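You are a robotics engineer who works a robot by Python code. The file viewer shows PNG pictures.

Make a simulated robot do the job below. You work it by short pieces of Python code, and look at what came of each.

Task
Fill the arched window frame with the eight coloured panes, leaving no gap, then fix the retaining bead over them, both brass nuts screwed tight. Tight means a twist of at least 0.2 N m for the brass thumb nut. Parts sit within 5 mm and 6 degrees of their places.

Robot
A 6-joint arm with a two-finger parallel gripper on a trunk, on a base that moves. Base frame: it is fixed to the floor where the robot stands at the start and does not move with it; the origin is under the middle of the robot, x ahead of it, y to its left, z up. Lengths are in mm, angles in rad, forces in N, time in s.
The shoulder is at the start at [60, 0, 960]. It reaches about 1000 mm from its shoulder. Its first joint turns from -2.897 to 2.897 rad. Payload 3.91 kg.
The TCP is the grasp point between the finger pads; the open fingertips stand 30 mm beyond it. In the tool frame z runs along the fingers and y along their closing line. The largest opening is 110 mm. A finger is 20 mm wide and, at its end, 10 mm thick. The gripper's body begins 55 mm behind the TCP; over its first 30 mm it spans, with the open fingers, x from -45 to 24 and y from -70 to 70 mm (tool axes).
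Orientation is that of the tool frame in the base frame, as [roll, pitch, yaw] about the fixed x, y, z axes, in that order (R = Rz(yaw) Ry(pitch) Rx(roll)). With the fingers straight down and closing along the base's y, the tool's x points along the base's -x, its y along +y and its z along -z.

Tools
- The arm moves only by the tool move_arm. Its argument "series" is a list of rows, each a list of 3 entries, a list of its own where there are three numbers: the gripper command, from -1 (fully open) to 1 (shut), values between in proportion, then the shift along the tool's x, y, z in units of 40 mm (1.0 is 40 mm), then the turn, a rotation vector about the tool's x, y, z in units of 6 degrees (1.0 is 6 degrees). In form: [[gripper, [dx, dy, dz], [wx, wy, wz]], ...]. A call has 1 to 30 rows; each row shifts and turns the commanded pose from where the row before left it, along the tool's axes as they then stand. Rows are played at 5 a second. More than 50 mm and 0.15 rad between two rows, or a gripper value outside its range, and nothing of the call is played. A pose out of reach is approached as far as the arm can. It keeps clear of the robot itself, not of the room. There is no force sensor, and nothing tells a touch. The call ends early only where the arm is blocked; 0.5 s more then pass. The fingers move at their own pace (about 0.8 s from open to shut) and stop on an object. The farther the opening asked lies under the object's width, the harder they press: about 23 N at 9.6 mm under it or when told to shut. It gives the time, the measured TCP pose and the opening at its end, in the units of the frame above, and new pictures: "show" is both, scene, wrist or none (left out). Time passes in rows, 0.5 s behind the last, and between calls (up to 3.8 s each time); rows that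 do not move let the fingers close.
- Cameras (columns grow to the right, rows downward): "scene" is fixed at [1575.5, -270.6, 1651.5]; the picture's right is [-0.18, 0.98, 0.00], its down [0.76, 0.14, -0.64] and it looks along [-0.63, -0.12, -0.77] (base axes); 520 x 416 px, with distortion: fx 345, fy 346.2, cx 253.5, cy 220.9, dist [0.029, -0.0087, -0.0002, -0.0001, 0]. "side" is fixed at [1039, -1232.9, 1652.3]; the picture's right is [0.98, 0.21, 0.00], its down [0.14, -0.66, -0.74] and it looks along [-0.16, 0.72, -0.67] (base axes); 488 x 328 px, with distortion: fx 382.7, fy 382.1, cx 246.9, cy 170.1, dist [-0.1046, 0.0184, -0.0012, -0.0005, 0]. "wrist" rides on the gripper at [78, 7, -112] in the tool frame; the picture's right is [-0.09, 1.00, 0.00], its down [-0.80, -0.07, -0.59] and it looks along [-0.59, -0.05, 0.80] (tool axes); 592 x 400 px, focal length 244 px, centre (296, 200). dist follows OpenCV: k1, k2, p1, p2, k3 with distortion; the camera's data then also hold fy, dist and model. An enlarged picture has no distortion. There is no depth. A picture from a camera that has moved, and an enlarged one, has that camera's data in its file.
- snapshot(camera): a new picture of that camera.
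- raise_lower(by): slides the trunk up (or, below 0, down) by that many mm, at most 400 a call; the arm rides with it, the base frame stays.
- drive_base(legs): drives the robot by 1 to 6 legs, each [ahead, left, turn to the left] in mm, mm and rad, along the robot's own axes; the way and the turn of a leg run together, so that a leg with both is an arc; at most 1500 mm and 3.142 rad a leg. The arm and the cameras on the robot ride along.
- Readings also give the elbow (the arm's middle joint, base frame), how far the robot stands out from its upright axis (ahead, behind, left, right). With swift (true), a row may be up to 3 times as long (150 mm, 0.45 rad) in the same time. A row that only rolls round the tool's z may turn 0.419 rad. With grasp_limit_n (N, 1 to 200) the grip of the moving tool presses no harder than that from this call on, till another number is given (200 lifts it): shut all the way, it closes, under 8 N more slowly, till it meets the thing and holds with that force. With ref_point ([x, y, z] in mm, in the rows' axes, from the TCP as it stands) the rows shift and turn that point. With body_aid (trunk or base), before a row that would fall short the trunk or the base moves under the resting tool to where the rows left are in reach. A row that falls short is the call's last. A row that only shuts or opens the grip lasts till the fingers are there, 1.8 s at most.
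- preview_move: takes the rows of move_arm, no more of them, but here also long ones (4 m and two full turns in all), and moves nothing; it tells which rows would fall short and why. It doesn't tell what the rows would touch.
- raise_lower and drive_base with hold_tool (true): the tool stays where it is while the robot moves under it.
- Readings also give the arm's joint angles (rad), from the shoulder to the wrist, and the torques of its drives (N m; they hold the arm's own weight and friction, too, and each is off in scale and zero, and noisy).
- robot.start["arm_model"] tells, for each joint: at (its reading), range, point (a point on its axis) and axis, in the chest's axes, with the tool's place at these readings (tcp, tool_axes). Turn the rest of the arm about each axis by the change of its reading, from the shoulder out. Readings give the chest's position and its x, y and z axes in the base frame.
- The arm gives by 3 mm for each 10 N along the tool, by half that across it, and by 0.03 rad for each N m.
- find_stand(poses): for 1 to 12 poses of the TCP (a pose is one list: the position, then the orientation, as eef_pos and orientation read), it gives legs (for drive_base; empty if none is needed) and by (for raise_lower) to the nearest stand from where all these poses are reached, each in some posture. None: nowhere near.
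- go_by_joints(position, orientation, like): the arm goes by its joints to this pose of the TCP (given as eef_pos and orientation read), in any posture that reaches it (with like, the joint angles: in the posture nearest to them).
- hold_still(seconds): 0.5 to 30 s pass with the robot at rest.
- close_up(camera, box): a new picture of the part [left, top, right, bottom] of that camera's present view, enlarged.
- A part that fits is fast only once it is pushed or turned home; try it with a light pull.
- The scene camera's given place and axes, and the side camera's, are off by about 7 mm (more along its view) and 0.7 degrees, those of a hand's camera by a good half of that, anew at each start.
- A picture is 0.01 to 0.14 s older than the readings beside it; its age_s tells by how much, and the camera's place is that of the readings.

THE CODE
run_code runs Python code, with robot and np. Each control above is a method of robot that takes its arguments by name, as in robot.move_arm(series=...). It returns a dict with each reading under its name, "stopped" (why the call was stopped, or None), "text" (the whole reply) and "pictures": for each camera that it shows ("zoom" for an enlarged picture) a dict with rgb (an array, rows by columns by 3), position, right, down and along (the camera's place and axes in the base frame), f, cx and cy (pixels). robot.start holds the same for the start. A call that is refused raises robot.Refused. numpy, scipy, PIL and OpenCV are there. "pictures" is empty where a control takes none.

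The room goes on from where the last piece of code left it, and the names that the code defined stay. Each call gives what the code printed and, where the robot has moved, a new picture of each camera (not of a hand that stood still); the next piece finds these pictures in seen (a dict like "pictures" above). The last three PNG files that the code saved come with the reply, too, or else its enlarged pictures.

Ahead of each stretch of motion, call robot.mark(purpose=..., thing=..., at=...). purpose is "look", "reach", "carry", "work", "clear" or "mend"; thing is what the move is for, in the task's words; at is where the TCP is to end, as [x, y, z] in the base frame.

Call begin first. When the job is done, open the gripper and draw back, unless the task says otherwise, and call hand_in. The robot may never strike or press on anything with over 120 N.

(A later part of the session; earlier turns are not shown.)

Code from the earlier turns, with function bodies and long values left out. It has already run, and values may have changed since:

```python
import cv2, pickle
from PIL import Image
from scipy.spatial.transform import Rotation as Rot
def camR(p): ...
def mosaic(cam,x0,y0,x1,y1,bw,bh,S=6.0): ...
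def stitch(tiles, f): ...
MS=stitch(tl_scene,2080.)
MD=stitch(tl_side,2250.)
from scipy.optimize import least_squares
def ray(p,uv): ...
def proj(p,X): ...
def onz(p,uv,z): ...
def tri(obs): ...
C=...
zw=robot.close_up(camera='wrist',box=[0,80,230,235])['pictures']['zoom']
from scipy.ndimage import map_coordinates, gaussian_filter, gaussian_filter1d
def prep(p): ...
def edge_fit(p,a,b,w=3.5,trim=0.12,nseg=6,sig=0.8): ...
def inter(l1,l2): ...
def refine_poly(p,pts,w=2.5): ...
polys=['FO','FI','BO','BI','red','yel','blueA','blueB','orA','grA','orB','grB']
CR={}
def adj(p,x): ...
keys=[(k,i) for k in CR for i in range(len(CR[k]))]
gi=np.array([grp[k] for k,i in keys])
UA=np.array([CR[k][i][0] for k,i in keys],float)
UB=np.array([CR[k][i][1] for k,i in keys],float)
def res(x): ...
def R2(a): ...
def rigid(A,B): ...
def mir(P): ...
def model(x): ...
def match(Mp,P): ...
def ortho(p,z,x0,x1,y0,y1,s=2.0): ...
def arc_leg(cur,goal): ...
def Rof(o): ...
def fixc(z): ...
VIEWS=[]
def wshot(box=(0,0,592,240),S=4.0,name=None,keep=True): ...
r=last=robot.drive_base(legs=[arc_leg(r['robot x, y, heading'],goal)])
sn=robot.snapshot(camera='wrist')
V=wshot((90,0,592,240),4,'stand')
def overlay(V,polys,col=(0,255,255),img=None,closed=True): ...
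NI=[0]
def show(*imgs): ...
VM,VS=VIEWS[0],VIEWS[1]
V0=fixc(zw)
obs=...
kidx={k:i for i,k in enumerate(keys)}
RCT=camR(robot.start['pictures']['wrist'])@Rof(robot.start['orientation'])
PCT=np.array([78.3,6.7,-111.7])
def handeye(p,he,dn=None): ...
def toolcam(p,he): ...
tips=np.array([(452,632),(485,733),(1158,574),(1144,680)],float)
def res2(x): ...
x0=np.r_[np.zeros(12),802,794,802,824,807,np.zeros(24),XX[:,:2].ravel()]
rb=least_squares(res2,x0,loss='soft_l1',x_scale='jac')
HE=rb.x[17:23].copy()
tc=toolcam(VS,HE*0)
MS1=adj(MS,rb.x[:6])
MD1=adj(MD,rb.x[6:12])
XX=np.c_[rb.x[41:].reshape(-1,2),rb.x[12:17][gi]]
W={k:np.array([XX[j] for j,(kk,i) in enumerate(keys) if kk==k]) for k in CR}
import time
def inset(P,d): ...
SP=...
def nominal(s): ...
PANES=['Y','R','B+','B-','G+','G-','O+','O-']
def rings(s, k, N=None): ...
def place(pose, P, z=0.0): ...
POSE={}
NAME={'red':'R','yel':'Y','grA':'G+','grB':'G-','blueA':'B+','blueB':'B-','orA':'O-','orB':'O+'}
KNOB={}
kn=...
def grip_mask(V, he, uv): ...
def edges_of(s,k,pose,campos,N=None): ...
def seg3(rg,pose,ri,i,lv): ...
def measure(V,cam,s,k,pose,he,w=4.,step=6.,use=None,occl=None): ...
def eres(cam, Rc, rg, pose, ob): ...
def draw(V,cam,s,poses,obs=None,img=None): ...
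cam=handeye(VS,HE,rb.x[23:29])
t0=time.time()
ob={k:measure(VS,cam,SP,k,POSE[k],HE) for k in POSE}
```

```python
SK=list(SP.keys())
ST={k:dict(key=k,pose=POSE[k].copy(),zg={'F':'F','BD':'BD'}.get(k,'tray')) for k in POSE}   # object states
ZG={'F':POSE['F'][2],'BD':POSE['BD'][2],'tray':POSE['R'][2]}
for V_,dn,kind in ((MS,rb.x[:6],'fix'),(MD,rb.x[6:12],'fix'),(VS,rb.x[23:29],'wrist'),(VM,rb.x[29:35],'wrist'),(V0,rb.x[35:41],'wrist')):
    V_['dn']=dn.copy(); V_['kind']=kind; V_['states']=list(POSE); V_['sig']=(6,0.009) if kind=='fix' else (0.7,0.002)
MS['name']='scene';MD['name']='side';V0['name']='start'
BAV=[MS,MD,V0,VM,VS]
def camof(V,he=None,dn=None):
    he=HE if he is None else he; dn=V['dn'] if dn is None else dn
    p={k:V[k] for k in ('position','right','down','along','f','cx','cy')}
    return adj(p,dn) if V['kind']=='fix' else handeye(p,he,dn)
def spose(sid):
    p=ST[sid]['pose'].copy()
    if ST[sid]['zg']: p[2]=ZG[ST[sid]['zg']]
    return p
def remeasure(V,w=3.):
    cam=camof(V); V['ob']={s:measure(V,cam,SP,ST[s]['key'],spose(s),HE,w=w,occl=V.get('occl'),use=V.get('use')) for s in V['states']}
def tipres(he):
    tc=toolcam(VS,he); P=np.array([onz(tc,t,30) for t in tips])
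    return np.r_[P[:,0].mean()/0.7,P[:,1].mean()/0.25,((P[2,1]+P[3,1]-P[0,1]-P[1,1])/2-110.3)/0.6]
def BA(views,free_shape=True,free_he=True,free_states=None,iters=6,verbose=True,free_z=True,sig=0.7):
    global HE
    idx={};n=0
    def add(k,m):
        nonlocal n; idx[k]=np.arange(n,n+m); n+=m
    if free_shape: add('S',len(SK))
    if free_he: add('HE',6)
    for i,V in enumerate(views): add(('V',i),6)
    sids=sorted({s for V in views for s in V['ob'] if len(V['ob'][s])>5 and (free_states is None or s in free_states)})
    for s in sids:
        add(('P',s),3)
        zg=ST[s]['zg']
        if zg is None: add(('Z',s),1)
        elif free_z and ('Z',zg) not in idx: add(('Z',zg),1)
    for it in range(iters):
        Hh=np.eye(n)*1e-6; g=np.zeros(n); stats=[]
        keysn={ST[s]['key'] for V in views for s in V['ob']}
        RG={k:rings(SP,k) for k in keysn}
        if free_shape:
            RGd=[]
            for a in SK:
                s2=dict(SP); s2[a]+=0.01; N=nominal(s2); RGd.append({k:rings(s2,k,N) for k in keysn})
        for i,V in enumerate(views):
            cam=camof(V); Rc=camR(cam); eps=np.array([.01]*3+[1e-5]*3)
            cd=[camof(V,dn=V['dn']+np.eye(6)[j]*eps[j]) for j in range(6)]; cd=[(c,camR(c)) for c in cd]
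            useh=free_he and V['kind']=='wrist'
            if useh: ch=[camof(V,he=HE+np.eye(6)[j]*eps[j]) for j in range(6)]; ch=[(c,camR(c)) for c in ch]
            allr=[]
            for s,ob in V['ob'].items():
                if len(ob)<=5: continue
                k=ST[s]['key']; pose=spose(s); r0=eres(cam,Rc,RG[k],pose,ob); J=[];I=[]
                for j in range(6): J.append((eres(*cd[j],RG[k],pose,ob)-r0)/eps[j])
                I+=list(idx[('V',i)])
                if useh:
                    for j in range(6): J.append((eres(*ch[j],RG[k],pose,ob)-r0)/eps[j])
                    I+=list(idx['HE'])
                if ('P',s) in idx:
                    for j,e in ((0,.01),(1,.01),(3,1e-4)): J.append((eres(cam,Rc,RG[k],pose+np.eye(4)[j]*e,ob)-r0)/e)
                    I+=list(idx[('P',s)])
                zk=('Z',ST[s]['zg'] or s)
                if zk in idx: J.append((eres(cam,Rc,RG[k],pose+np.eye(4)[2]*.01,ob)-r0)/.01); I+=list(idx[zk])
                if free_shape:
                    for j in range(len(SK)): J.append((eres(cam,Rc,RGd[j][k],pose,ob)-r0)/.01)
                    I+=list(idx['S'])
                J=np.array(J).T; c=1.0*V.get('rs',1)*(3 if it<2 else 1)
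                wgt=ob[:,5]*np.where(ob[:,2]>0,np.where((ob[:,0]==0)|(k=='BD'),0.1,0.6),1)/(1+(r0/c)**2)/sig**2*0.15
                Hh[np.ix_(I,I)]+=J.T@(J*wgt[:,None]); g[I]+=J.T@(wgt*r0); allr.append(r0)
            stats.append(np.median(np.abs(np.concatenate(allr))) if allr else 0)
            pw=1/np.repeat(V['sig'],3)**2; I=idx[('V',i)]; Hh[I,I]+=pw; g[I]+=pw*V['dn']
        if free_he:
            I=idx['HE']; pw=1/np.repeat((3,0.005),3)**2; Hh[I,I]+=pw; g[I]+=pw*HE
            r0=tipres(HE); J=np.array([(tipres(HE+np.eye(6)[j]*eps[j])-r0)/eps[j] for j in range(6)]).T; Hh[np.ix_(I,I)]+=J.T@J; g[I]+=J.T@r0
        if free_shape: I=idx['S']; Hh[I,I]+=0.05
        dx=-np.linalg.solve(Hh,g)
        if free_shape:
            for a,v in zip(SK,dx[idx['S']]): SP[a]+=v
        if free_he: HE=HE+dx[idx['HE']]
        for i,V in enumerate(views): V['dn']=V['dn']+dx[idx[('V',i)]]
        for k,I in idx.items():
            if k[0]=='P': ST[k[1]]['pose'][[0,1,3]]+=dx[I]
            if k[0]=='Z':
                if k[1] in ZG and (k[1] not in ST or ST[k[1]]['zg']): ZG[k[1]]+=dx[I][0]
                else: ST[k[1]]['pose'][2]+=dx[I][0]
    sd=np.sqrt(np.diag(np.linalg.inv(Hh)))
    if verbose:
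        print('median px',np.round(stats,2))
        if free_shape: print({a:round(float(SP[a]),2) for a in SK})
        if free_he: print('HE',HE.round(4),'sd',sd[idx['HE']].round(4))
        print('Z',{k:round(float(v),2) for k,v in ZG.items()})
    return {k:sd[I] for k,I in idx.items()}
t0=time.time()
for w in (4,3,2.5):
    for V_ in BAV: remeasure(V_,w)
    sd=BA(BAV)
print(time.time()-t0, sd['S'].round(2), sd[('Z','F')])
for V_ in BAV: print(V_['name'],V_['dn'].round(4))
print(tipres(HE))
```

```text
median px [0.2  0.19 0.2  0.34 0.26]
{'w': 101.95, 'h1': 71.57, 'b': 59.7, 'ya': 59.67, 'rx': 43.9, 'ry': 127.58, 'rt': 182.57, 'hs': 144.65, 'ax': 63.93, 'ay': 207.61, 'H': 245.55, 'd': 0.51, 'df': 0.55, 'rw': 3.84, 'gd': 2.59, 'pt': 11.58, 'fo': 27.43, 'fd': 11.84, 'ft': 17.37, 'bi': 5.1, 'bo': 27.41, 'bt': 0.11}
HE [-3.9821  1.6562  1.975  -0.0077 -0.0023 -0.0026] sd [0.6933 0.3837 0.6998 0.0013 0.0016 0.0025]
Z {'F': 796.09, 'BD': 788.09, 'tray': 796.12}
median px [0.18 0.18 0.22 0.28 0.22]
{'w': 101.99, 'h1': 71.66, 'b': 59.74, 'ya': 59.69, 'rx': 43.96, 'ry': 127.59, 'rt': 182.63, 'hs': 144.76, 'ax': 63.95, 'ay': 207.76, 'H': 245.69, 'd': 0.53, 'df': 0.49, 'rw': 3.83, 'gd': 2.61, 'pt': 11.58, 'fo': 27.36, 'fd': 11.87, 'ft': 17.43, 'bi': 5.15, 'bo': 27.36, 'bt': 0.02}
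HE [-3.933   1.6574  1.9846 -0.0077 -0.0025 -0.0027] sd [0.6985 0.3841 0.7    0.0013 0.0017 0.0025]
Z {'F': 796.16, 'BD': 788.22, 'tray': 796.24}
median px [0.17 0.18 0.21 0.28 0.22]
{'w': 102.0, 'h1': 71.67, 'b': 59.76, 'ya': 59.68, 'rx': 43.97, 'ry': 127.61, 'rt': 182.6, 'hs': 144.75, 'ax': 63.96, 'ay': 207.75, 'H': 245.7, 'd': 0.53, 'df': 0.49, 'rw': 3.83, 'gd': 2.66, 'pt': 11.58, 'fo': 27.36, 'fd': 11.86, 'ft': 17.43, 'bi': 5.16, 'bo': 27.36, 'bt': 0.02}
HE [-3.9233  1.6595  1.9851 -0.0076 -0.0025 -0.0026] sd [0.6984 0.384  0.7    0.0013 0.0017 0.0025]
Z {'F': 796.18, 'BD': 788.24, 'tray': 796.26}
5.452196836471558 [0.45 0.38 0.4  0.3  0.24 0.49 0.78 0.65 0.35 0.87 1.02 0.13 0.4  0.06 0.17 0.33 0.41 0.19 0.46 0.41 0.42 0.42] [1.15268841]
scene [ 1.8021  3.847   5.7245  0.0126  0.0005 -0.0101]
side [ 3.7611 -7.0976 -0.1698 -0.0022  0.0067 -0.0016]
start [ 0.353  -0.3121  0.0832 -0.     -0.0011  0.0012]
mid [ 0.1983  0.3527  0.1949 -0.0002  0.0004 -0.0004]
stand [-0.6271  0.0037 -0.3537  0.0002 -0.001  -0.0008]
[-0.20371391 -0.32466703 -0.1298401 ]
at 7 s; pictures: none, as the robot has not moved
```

```python
def Rpsi(psi): return Rot.from_euler('xyz',[np.pi,0,psi+np.pi]).as_matrix()
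def psi_of(R): return np.arctan2(-R[1,0],-R[0,0])
def gcmd(mm): return float(np.clip(1-mm/55.,-1,1))
def campose_tcp(p):
    Rt=camR(p).T@RCT; return np.array(p['position'],float)-Rt@PCT,Rt
CMD=dict(p=np.array(last['eef_pos'],float),R=Rof(last['orientation']),g=-1.)
CMD['p'],CMD['R']=campose_tcp(sn['pictures']['wrist']); CMD['psi']=psi_of(CMD['R'])
def prof(n,ramp=3.):
    # progress 0..1 over n rows, with eased ends
    t=(np.arange(n*20)+.5)/20; r=min(ramp,n/2); v=np.sin(np.clip(np.minimum(t,n-t)/r,0,1)*np.pi/2)**2
    c=np.cumsum(v); return c[19::20]/c[-1]
def chan(N,a,n,ramp=3.):
    o=np.zeros(N); o[a:a+n]=prof(n,ramp); o[a+n:]=1; return o
def rows_from(P,Rs,G):
    p,R=CMD['p'].copy(),CMD['R'].copy(); rows=[]
    for q,Q,g in zip(P,Rs,G):
        d=R.T@(q-p); w=Rot.from_matrix(R.T@Q).as_rotvec()
        rows.append([float(g),(d/40).tolist(),(w/np.radians(6)).tolist()]); p,R=q,Q
    return rows
def plan(goal,psi,grip=None,ztop=None,up=4,down=5,lead=2,tail=3,tilt=None,gstart=0,vmax=44,nmin=3):
    goal=np.array(goal,float); p0=CMD['p']; psi0=CMD['psi']
    T0=Rot.from_matrix(CMD['R']@Rpsi(psi0).T).as_rotvec(); T1=np.zeros(3) if tilt is None else np.array(tilt)
    if ztop is None: up=0; lead=0; ztop=p0[2]
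    for n in range(nmin,40):
        N=max(lead+n+tail,up+down); s=chan(N,lead,n)
        z=p0[2]+(ztop-p0[2])*(chan(N,0,up,2) if up else 0); dn=down if up else N
        z=z+(goal[2]-ztop)*chan(N,N-dn,dn,2.5 if up else 4)
        P=np.c_[p0[:2]+s[:,None]*(goal[:2]-p0[:2]),z]; A=psi0+s*(psi-psi0)
        if np.linalg.norm(np.diff(np.vstack([p0,P]),axis=0),axis=1).max()<=vmax and np.abs(np.diff(np.r_[psi0,A])).max()<=0.145: break
    Rs=[Rot.from_rotvec(T0+(T1-T0)*si).as_matrix()@Rpsi(a) for a,si in zip(A,s)]
    G=np.full(N,CMD['g'] if grip is None else grip); G[:gstart]=CMD['g']
    return dict(P=P,Rs=Rs,G=G,A=A)
LOG=[]
def run(pl,**kw):
    global last
    N=len(pl['P']); i=0
    while i<N:
        j=min(N,i+30); rows=rows_from(pl['P'][i:j],pl['Rs'][i:j],pl['G'][i:j])
        last=robot.move_arm(series=rows,**kw)
        CMD.update(p=np.array(pl['P'][j-1]),R=pl['Rs'][j-1],g=float(pl['G'][j-1]),psi=float(pl['A'][j-1])); i=j
        if last['stopped'] or 'short' in last['text'] or 'block' in last['text']: print('!!',last['text']); break
    status(N)
def status(N=0):
    e=np.array(last['eef_pos'])-CMD['p']; er=Rot.from_matrix(Rof(last['orientation'])@CMD['R'].T).as_rotvec()
    LOG.append((last['t'],CMD['p'].copy(),CMD['psi'],e,er,last['joint angles'],last['joint torques']))
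    print(f"t {last['t']} rows {N} tcp {last['eef_pos']} err {e.round(2)} rot {er.round(4)} gap {last['finger_gap']} q {last['joint angles']} tq {last['joint torques']} chest {last['chest position']}")
def knob_xy(sid):
    k=ST[sid]['key']; return place(spose(sid),KNOB[k])[0,:2]
KT={}
for m,(a,b) in kn.items():
    X,e=tri([(camof(MS),a),(camof(MD),b)]); p=spose(m); KNOB[m]=R2(-p[3])@(X[:2]-p[:2]); KT[m]=X[2]-p[2]; print(m,X.round(1),KNOB[m].round(1),round(KT[m],1),np.degrees((spose('F')[3]-p[3]+np.pi)%(2*np.pi)-np.pi).round(1))
for c in 'BGO':
    a=(KNOB[c+'+']+KNOB[c+'-']*[-1,1])/2; KNOB[c+'+']=a; KNOB[c+'-']=a*[-1,1]
KNOB['Y'][0]=0;KNOB['R'][0]=0
ZGRIP=ZG['tray']+2+30
g=np.r_[knob_xy('B+'),ZGRIP]
pl=plan(g+[0,0,32],np.radians(-106),gcmd(40),tail=1)
print(robot.preview_move(series=rows_from(pl['P'],pl['Rs'],pl['G']))['text'])
robot.mark(purpose='reach',thing='blue pane',at=g.tolist())
run(pl)
V=wshot((100,0,490,240),4,'hoverB+')
p_,R_=campose_tcp(V); print('tcp by cam',p_.round(2),(p_-CMD['p']).round(2),Rot.from_matrix(R_@CMD['R'].T).as_rotvec().round(4))
V.update(kind='wrist',dn=np.zeros(6),sig=(0.7,0.002),states=list(POSE))
show(draw(V,camof(V),SP,{k:spose(k) for k in POSE}))
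```

```text
R [ 805.5 -330.9  811.5] [  0.7 124.3] 15.2 -164.9
Y [ 886.1 -295.   811. ] [ 0.1 20.6] 14.8 24.6
B+ [ 828.5 -481.5  811.4] [61.6 51.4] 15.2 6.0
B- [ 947.3 -391.6  811.3] [-61.4  51.7] 15.0 -147.3
O- [ 735.3 -608.6  811.9] [-27.2 190.4] 15.7 -35.8
G+ [ 806.9 -648.1  811.3] [ 77.3 138.6] 15.1 -120.6
O+ [ 915.3 -684.4  811.7] [ 26.8 191.6] 15.5 -130.4
G- [ 943.2 -572.2  811.7] [-78.7 137.6] 15.4 -76.4
every row is in reach
t 10.3 rows 11 tcp [826.5, -484.0, 857.0] err [-2.05 -2.31 -3.26] rot [ 0.0019 -0.0043 -0.0075] gap 39.8 q [-0.145, 0.777, 0.0, 1.4, 0.007, 0.97, 0.143] tq [-0.76, -19.83, 0.84, -7.49, -0.75, -0.08, 0.01] chest [981.6, 92.8, 964.8]
tcp by cam [ 827.12 -483.8   858.44] [-1.43 -2.1  -1.82] [ 0.0024 -0.003  -0.0054]
at 10 s; pictures: scene, wrist, side, img004.png
```

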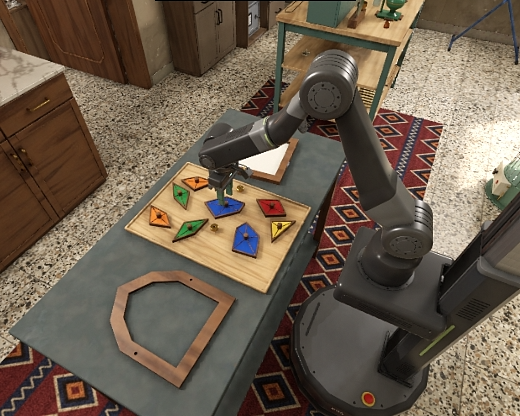

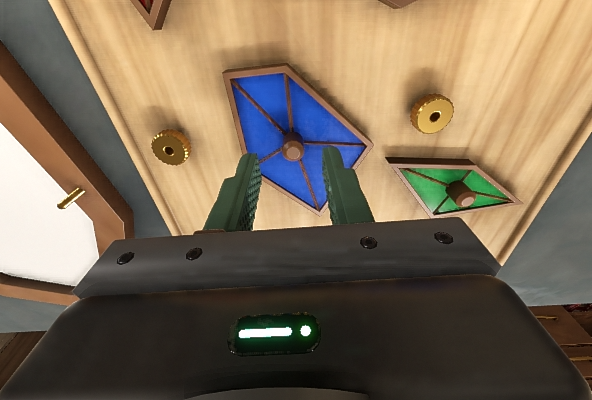

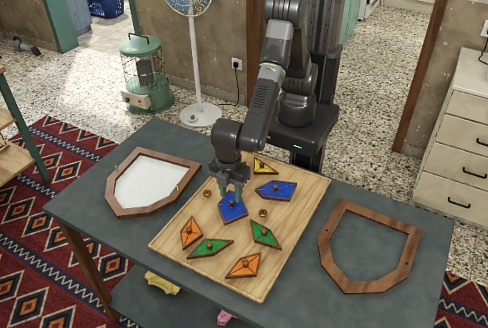

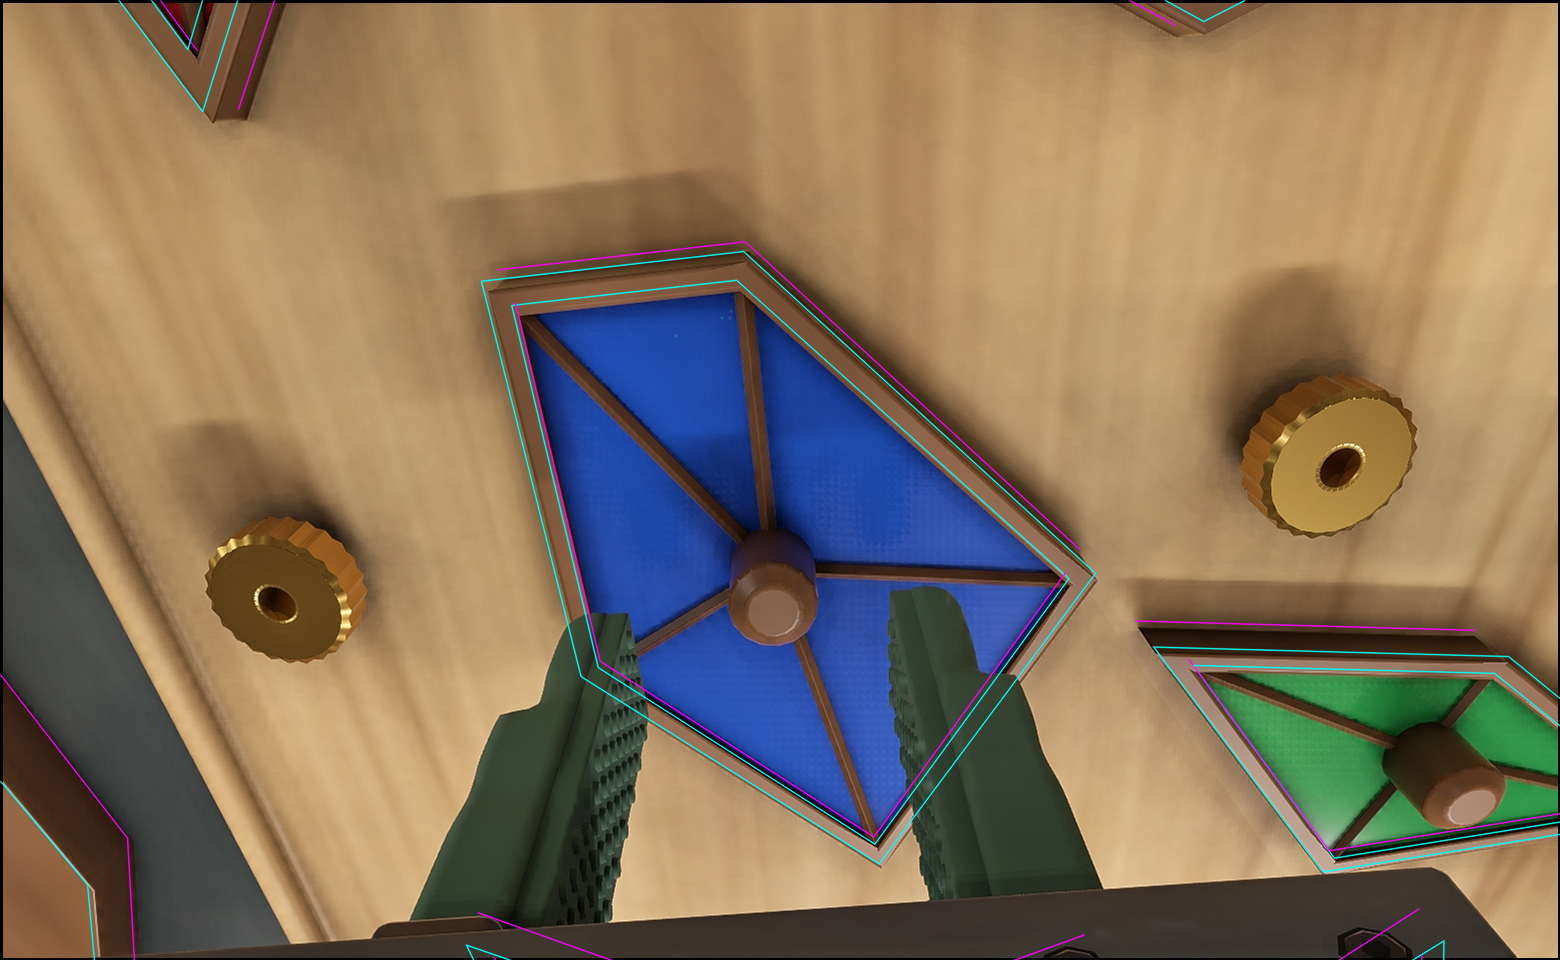

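```python
for i in range(3):
    s_=robot.snapshot(camera='wrist'); p_,R_=campose_tcp(s_['pictures']['wrist']); print(p_.round(2),Rot.from_matrix(R_@CMD['R'].T).as_rotvec().round(4),[k for k in s_ if k not in('pictures','text','stopped')])
def wshot(box=(0,0,592,240),S=4.0,name=None,keep=True,states=None):
    bw,bh=int(round(592/S)),int(round(400/S)); x0,y0,x1,y1=box
    x0=max(0,x0);y0=max(0,y0);x1=min(592,x1);y1=min(400,y1)
    nx=max(1,int(np.ceil((x1-x0-bw)/(bw*0.9)))+1); ny=max(1,int(np.ceil((y1-y0-bh)/(bh*0.9)))+1)
    xs=np.linspace(x0,x1-bw,nx) if nx>1 else [np.clip((x0+x1-bw)/2,0,592-bw)]
    ys=np.linspace(y0,y1-bh,ny) if ny>1 else [np.clip((y0+y1-bh)/2,0,400-bh)]
    boxes=[[int(x),int(y),int(x)+bw,int(y)+bh] for y in ys for x in xs]
    get=lambda b: fixc(robot.close_up(camera='wrist',box=b)['pictures']['zoom'])
    T=[get(b) for b in boxes]
    for rep in range(3):
        bad=[i for i,t in enumerate(T) if np.abs(np.array(t['position'])-T[-1]['position']).max()>0.01 or np.abs(np.array(t['right'])-T[-1]['right']).max()>1e-6]
        if not bad: break
        print('retake',len(bad),'of',len(T))
        for i in bad: T[i]=get(boxes[i])
        T[-1]=get(boxes[-1])
    V=stitch(T[::-1],243.6*S); V['tcp'],V['Rt']=campose_tcp(V); V['name']=name; V['gap']=last['finger_gap']
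    V.update(kind='wrist',dn=np.zeros(6),sig=(0.7,0.002),states=list(states if states is not None else CUR.values()),cmd=(CMD['p'].copy(),CMD['R'].copy()))
    if keep: VIEWS.append(V)
    return V
CUR={k:k for k in POSE}
V=wshot((0,0,592,240),4,'hoverB+')
def lock(V,ws=(14,8,4,3),**kw):
    for w in ws:
        remeasure(V,w); V['rs']=max(1,w/3); BA([V],free_shape=False,free_he=False,free_states=kw.get('free',[]),free_z=False,verbose=False,iters=4)
    V['rs']=1
lock(V); print(V['dn'].round(4),{k:len(v) for k,v in V['ob'].items()})
BAV.append(V)
for w in (3,2.5):
    for V_ in BAV: remeasure(V_,w)
    sd=BA(BAV)
for V_ in BAV: print(V_['name'],V_['dn'].round(4))
print(tipres(HE))
def half(im,m=1900):
    s=min(1,m/im.shape[1]); return cv2.resize(im,None,fx=s,fy=s,interpolation=cv2.INTER_AREA) if s<1 else im
show(draw(V,camof(V),SP,{k:spose(k) for k in POSE},V['ob'])[:,300:2200])
```

```text
[ 827.12 -483.8   858.44] [ 0.0024 -0.003  -0.0054] ['taken']
[ 827.12 -483.8   858.44] [ 0.0024 -0.003  -0.0054] ['taken']
[ 827.12 -483.8   858.44] [ 0.0024 -0.003  -0.0054] ['taken']
[-0.0274  1.566   0.3723  0.0008 -0.0007 -0.0011] {'R': 3, 'Y': 0, 'G+': 0, 'G-': 94, 'B+': 95, 'B-': 0, 'O-': 0, 'O+': 0, 'F': 62, 'BD': 0}
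median px [0.18 0.19 0.21 0.28 0.22 0.26]
{'w': 102.3, 'h1': 71.8, 'b': 60.06, 'ya': 59.89, 'rx': 44.06, 'ry': 127.93, 'rt': 183.2, 'hs': 145.2, 'ax': 64.19, 'ay': 208.35, 'H': 246.45, 'd': 0.58, 'df': 0.37, 'rw': 3.83, 'gd': 2.63, 'pt': 11.6, 'fo': 27.3, 'fd': 11.89, 'ft': 17.54, 'bi': 5.27, 'bo': 27.31, 'bt': 0.01}
HE [-3.7175  1.7487  1.9203 -0.0077 -0.0026 -0.0015] sd [0.666  0.3494 0.6952 0.0012 0.0015 0.0021]
Z {'F': 795.62, 'BD': 787.6, 'tray': 795.65}
median px [0.17 0.19 0.21 0.28 0.21 0.22]
{'w': 102.28, 'h1': 71.81, 'b': 60.06, 'ya': 59.89, 'rx': 44.04, 'ry': 127.91, 'rt': 183.13, 'hs': 145.19, 'ax': 64.17, 'ay': 208.33, 'H': 246.41, 'd': 0.58, 'df': 0.39, 'rw': 3.83, 'gd': 2.67, 'pt': 11.6, 'fo': 27.32, 'fd': 11.88, 'ft': 17.55, 'bi': 5.26, 'bo': 27.32, 'bt': 0.02}
HE [-3.708   1.7559  1.9206 -0.0076 -0.0026 -0.0016] sd [0.666  0.3493 0.6952 0.0012 0.0015 0.0021]
Z {'F': 795.64, 'BD': 787.62, 'tray': 795.67}
scene [ 3.4976  2.7489  6.8531  0.0125  0.0004 -0.0108]
side [ 3.6349 -9.7976  0.8573 -0.0021  0.0067 -0.0024]
start [ 0.2064 -0.2581  0.1054 -0.0001 -0.0008  0.0012]
mid [ 0.2116  0.2507  0.193  -0.0004  0.0004 -0.0001]
stand [-0.4878 -0.483  -0.409  -0.0002 -0.0008 -0.0006]
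hoverB+ [-0.0274  0.5864  0.0058  0.0003 -0.0005 -0.0006]
[ 0.04117809 -0.28487805 -0.03491251]
at 10 s; pictures: img005.png
```

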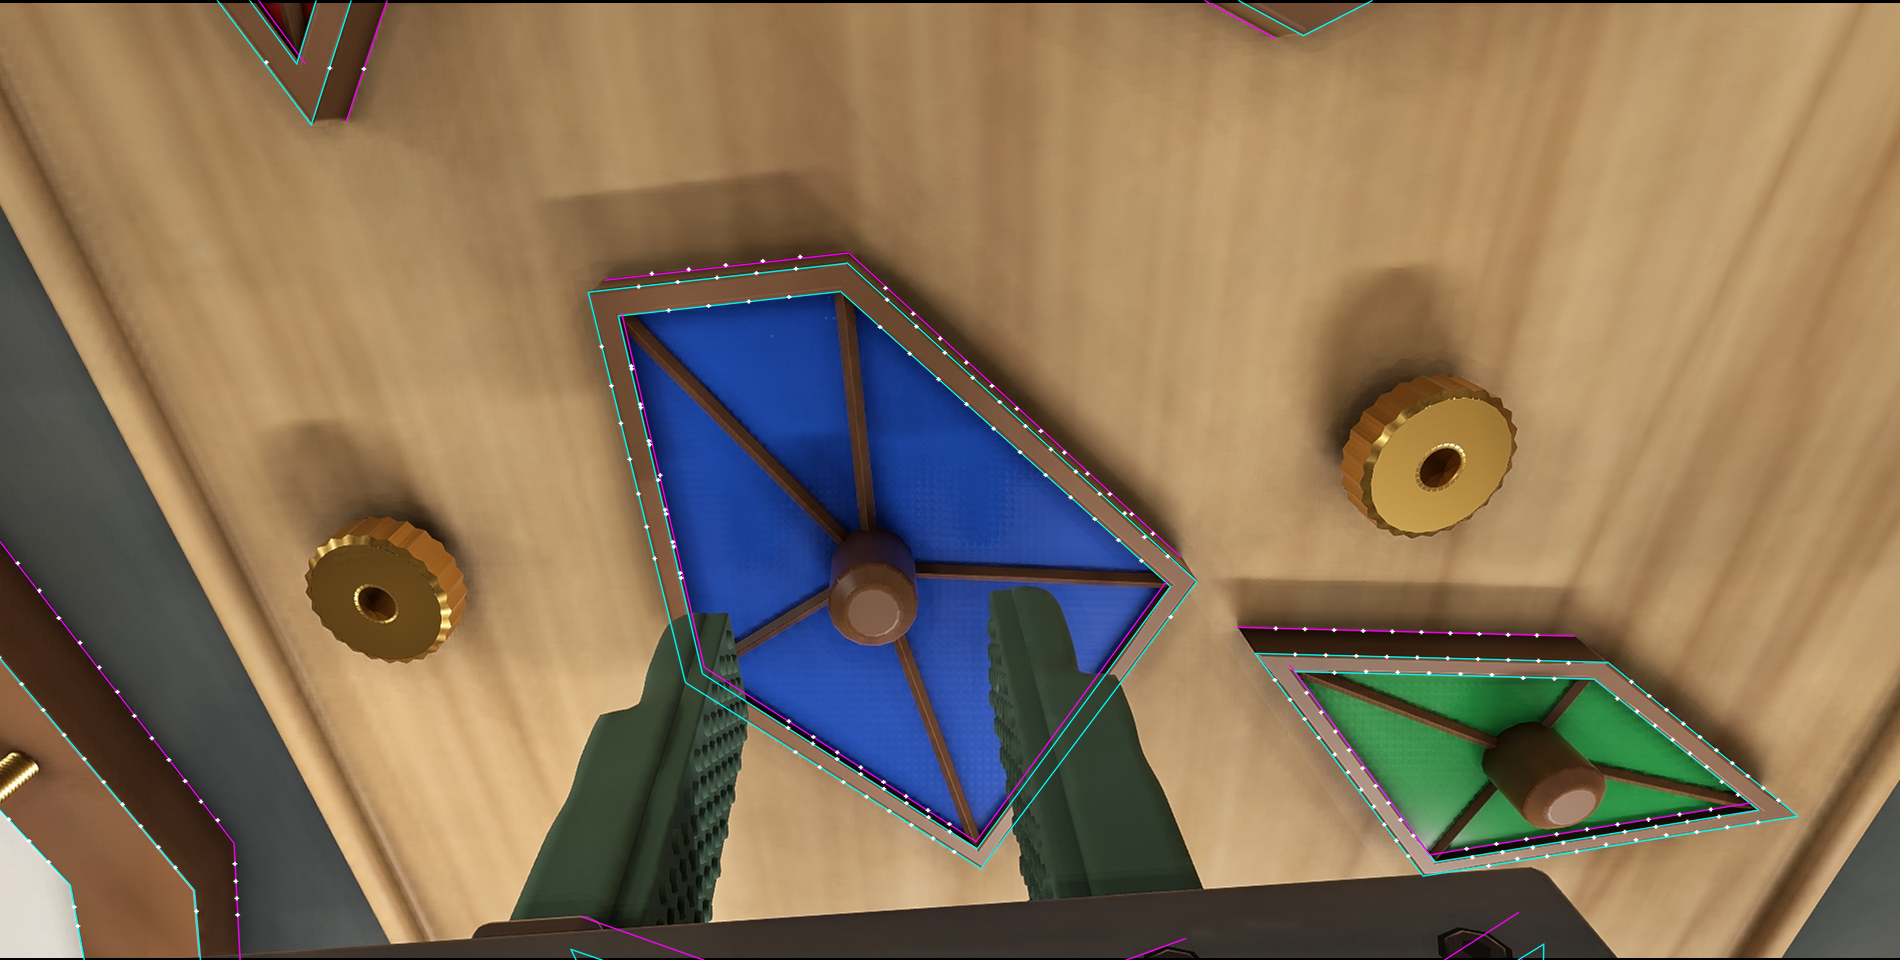

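```python
def tcp_true(V):
    c=camof(V); tc=toolcam(V,HE); Rt=camR(c).T@camR(tc); return c['position']-Rt@tc['position'],Rt
p_,R_=tcp_true(V); print('true',p_.round(2),'err',(p_-CMD['p']).round(2),Rot.from_matrix(R_@CMD['R'].T).as_rotvec().round(4))
def swap_test(k,other,views):
    P=place(spose(k),rings(SP,k)[0][0])[:,:2]; c,s,th,t=match(rings(SP,other)[0][0],P); out=[]
    for key,pose in ((k,spose(k)),(other,np.r_[t,spose(k)[2],th])):
        for rep in range(2):
            obs=[(camof(V_),measure(V_,camof(V_),SP,key,pose,HE,w=5)) for V_ in views]; obs=[(c_,o[o[:,2]==0]) for c_,o in obs if len(o)]
            f=lambda x: np.concatenate([eres(c_,camR(c_),rings(SP,key),np.r_[x[0],x[1],pose[2],x[2]],o)*o[:,5] for c_,o in obs])
            r_=least_squares(f,pose[[0,1,3]],loss='soft_l1',x_scale=[1,1,.01]); pose=np.r_[r_.x[:2],pose[2],r_.x[2]]
        out.append((key,round(r_.cost,1),len(r_.fun),round(np.sqrt((r_.fun**2).mean()),3)))
    return out
print(swap_test('G-','G+',[V])); print(swap_test('G-','G+',[MS,MD])); print(swap_test('G+','G-',[MS,MD]))
VH=V
for m,uv in (('B+',(1171,613)),('G-',(1872,806))):
    X,e=tri([(camof(MS),kn[m][0]),(camof(MD),kn[m][1]),(camof(V),uv),(camof(V),uv)]); p=spose(m); print(m,X.round(1),np.round(e,2),(R2(-p[3])@(X[:2]-p[:2])).round(2),KNOB[m].round(2),round(X[2]-p[2],2))
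print('knob dia',np.linalg.norm(onz(camof(V),(1129,603),808)-onz(camof(V),(1218,600),808)))
NUT=[]
for i,(a,b) in enumerate((((934.5,759.5),(676,603)),((1388,709.5),(1741,467)))):
    X,e=tri([(camof(MS),C['NUT'][i][0]),(camof(MD),C['NUT'][i][1]),(camof(VS),a),(camof(V),b)]); NUT.append(X); print('nut',X.round(2),np.round(e,2))
o1=ortho(camof(V),NUT[0][2],NUT[0][0]-25,NUT[0][0]+25,NUT[0][1]-25,NUT[0][1]+25,12) if False else None
cv=dict(camof(V),rgb=V['rgb'])
o=[ortho(cv,n[2],n[0]-25,n[0]+24.99,n[1]-24.99,n[1]+25,12) for n in NUT]
k_=knob_xy('B+'); o.append(ortho(cv,ZG['tray']+15.5,k_[0]-25,k_[0]+24.99,k_[1]-24.99,k_[1]+25,12))
up=lambda im,s: cv2.resize(im,None,fx=s,fy=s,interpolation=cv2.INTER_CUBIC)
show(np.hstack([x[:600,:600] for x in o]),np.hstack([up(MS['rgb'][370:470,820:920],5),up(MS['rgb'][595:695,665:765],5),up(MS['rgb'][235:335,845:945],5)]))
```

```text
true [ 827.11 -483.15  858.4 ] err [-1.44 -1.46 -1.86] [ 0.0028 -0.0035 -0.006 ]
[('G-', np.float64(49.4), 66, np.float64(1.623)), ('G+', np.float64(65.2), 66, np.float64(1.937))]
[('G-', np.float64(4.9), 107, np.float64(0.318)), ('G+', np.float64(16.2), 107, np.float64(0.698))]
[('G+', np.float64(2.4), 117, np.float64(0.207)), ('G-', np.float64(26.1), 117, np.float64(1.011))]
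B+ [ 828.4 -483.2  811.5] [0.89 0.49 0.58 0.58] [61.77 52.18] [61.5  51.52] 15.85
G- [ 943.7 -574.2  812.4] [1.11 0.28 0.51 0.51] [-78.43 138.45] [-77.99 138.13] 16.69
knob dia 15.836144322207566
nut [ 742.01 -452.86  801.16] [0.29 0.29 0.22 0.14]
nut [ 926.94 -498.93  801.  ] [0.32 0.25 0.16 0.26]
at 10 s; pictures: img006.png, img007.png
```

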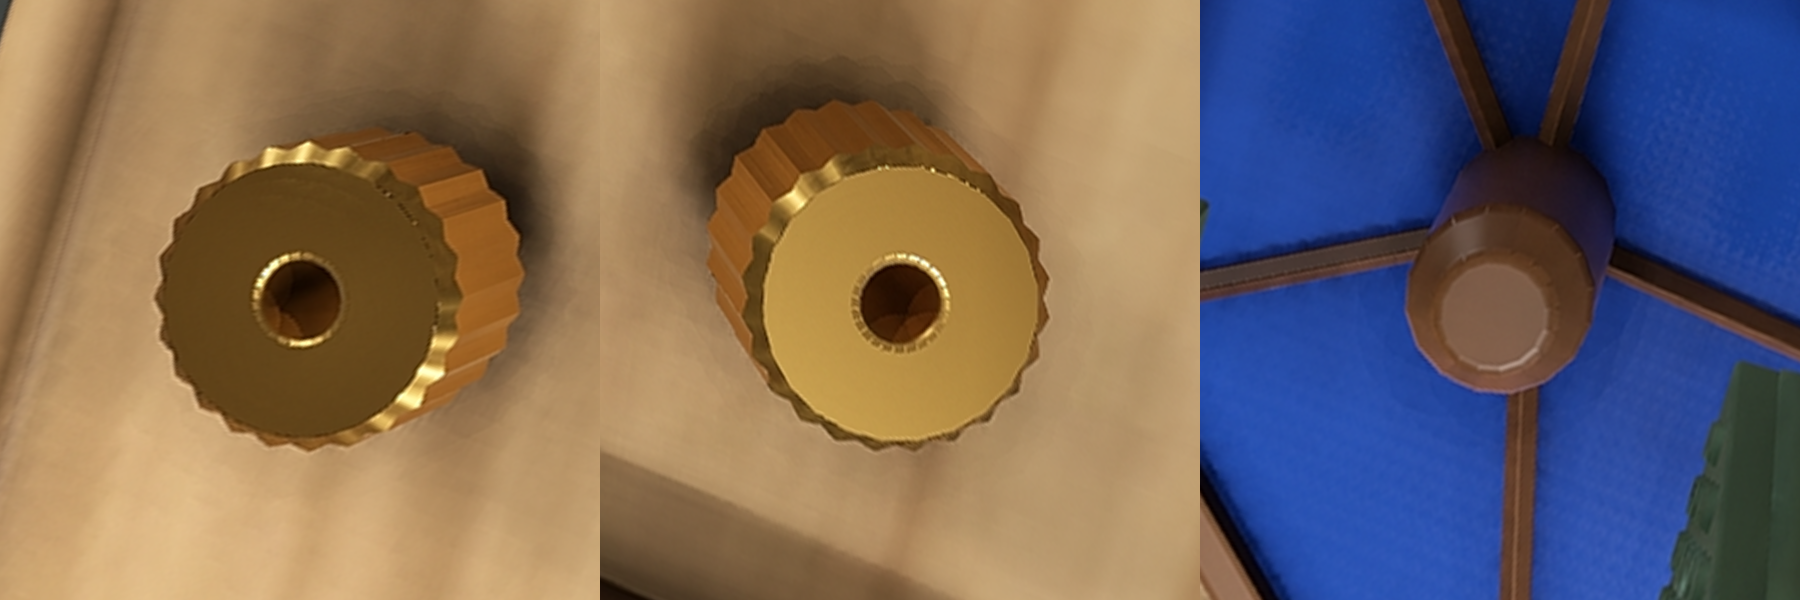

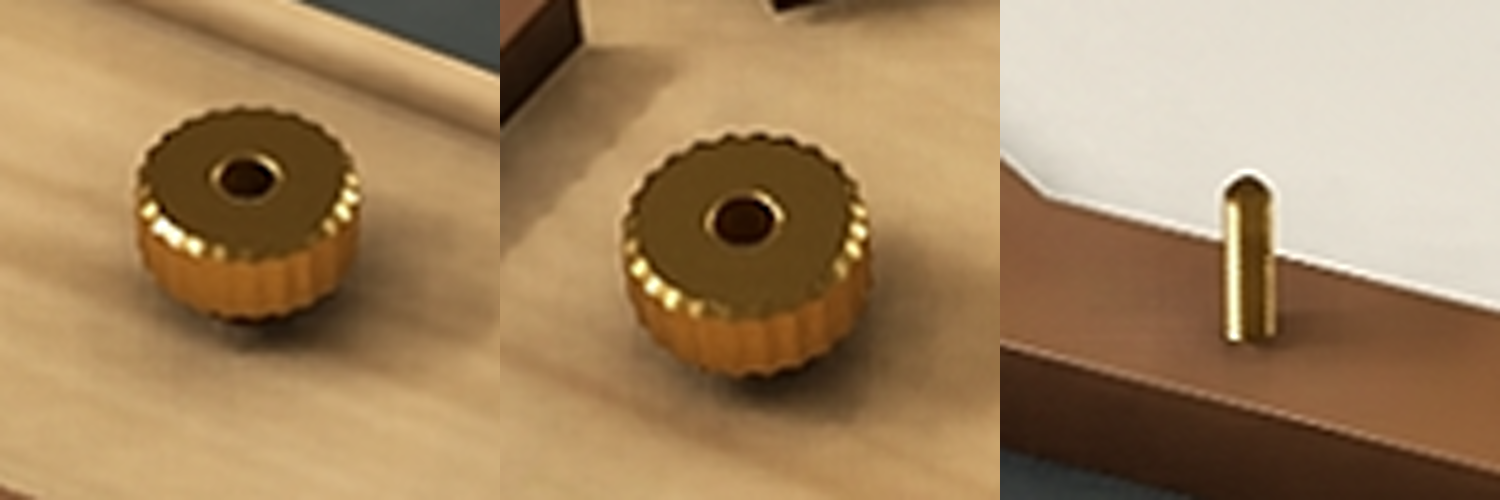

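```python
KNOB['B+']=np.array([61.9,52.3]);KNOB['B-']=np.array([-61.9,52.3]);KNOB['G-']=np.array([-78.3,138.6]);KNOB['G+']=np.array([78.3,138.6])
KNOB['O+']=np.array([27.1,191.6]);KNOB['O-']=np.array([-27.1,191.6]);KNOB['R']=np.array([0,124.6]);KNOB['Y']=np.array([0,20.6])
def sync(V):
    p_,R_=tcp_true(V); e=p_-CMD['p']; er=Rot.from_matrix(R_@CMD['R'].T).as_rotvec()
    print('true',p_.round(2),'vs cmd',e.round(2),er.round(4),'dn',V['dn'].round(4))
    psi=CMD['psi']+((psi_of(R_)-CMD['psi']+np.pi)%(2*np.pi)-np.pi); CMD.update(p=p_,R=R_,psi=psi)
def add_rows(pl,g,n=1):
    return dict(P=np.vstack([pl['P']]+[pl['P'][-1]]*n),Rs=list(pl['Rs'])+[pl['Rs'][-1]]*n,G=np.r_[pl['G'],[g]*n],A=np.r_[pl['A'],[pl['A'][-1]]*n])
sync(VH)
ZGRIP=ZG['tray']+2.5+30
g=np.r_[knob_xy('B+'),ZGRIP]
pl=add_rows(plan(g,np.radians(-106),gcmd(34),tail=1,nmin=3),1.)
run(pl)
V=wshot((0,0,592,240),4,'gripB+',states=[s for s in CUR.values() if s!='B+'])
lock(V); sync(V)
show(draw(V,camof(V),SP,{k:spose(k) for k in POSE},V['ob'])[:,300:2200])
```

```text
true [ 827.11 -483.15  858.4 ] vs cmd [-1.44 -1.46 -1.86] [ 0.0028 -0.0035 -0.006 ] dn [-0.0274  0.5864  0.0058  0.0003 -0.0005 -0.0006]
t 12.0 rows 6 tcp [827.6, -483.7, 827.9] err [-0.62 -0.41 -0.27] rot [-0.0018  0.0011  0.0005] gap 15.1 q [-0.148, 0.824, 0.0, 1.415, 0.002, 0.904, 0.141] tq [-0.08, -19.41, 0.83, -6.59, -0.54, 0.02, -0.07] chest [981.7, 92.9, 964.9]
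true [ 828.12 -483.85  828.55] vs cmd [-0.09 -0.57  0.38] [-0.0012  0.0016  0.0017] dn [-0.6006  0.7512  0.0188  0.0005 -0.0003 -0.0002]
at 12 s; pictures: scene, wrist, side, img008.png
```

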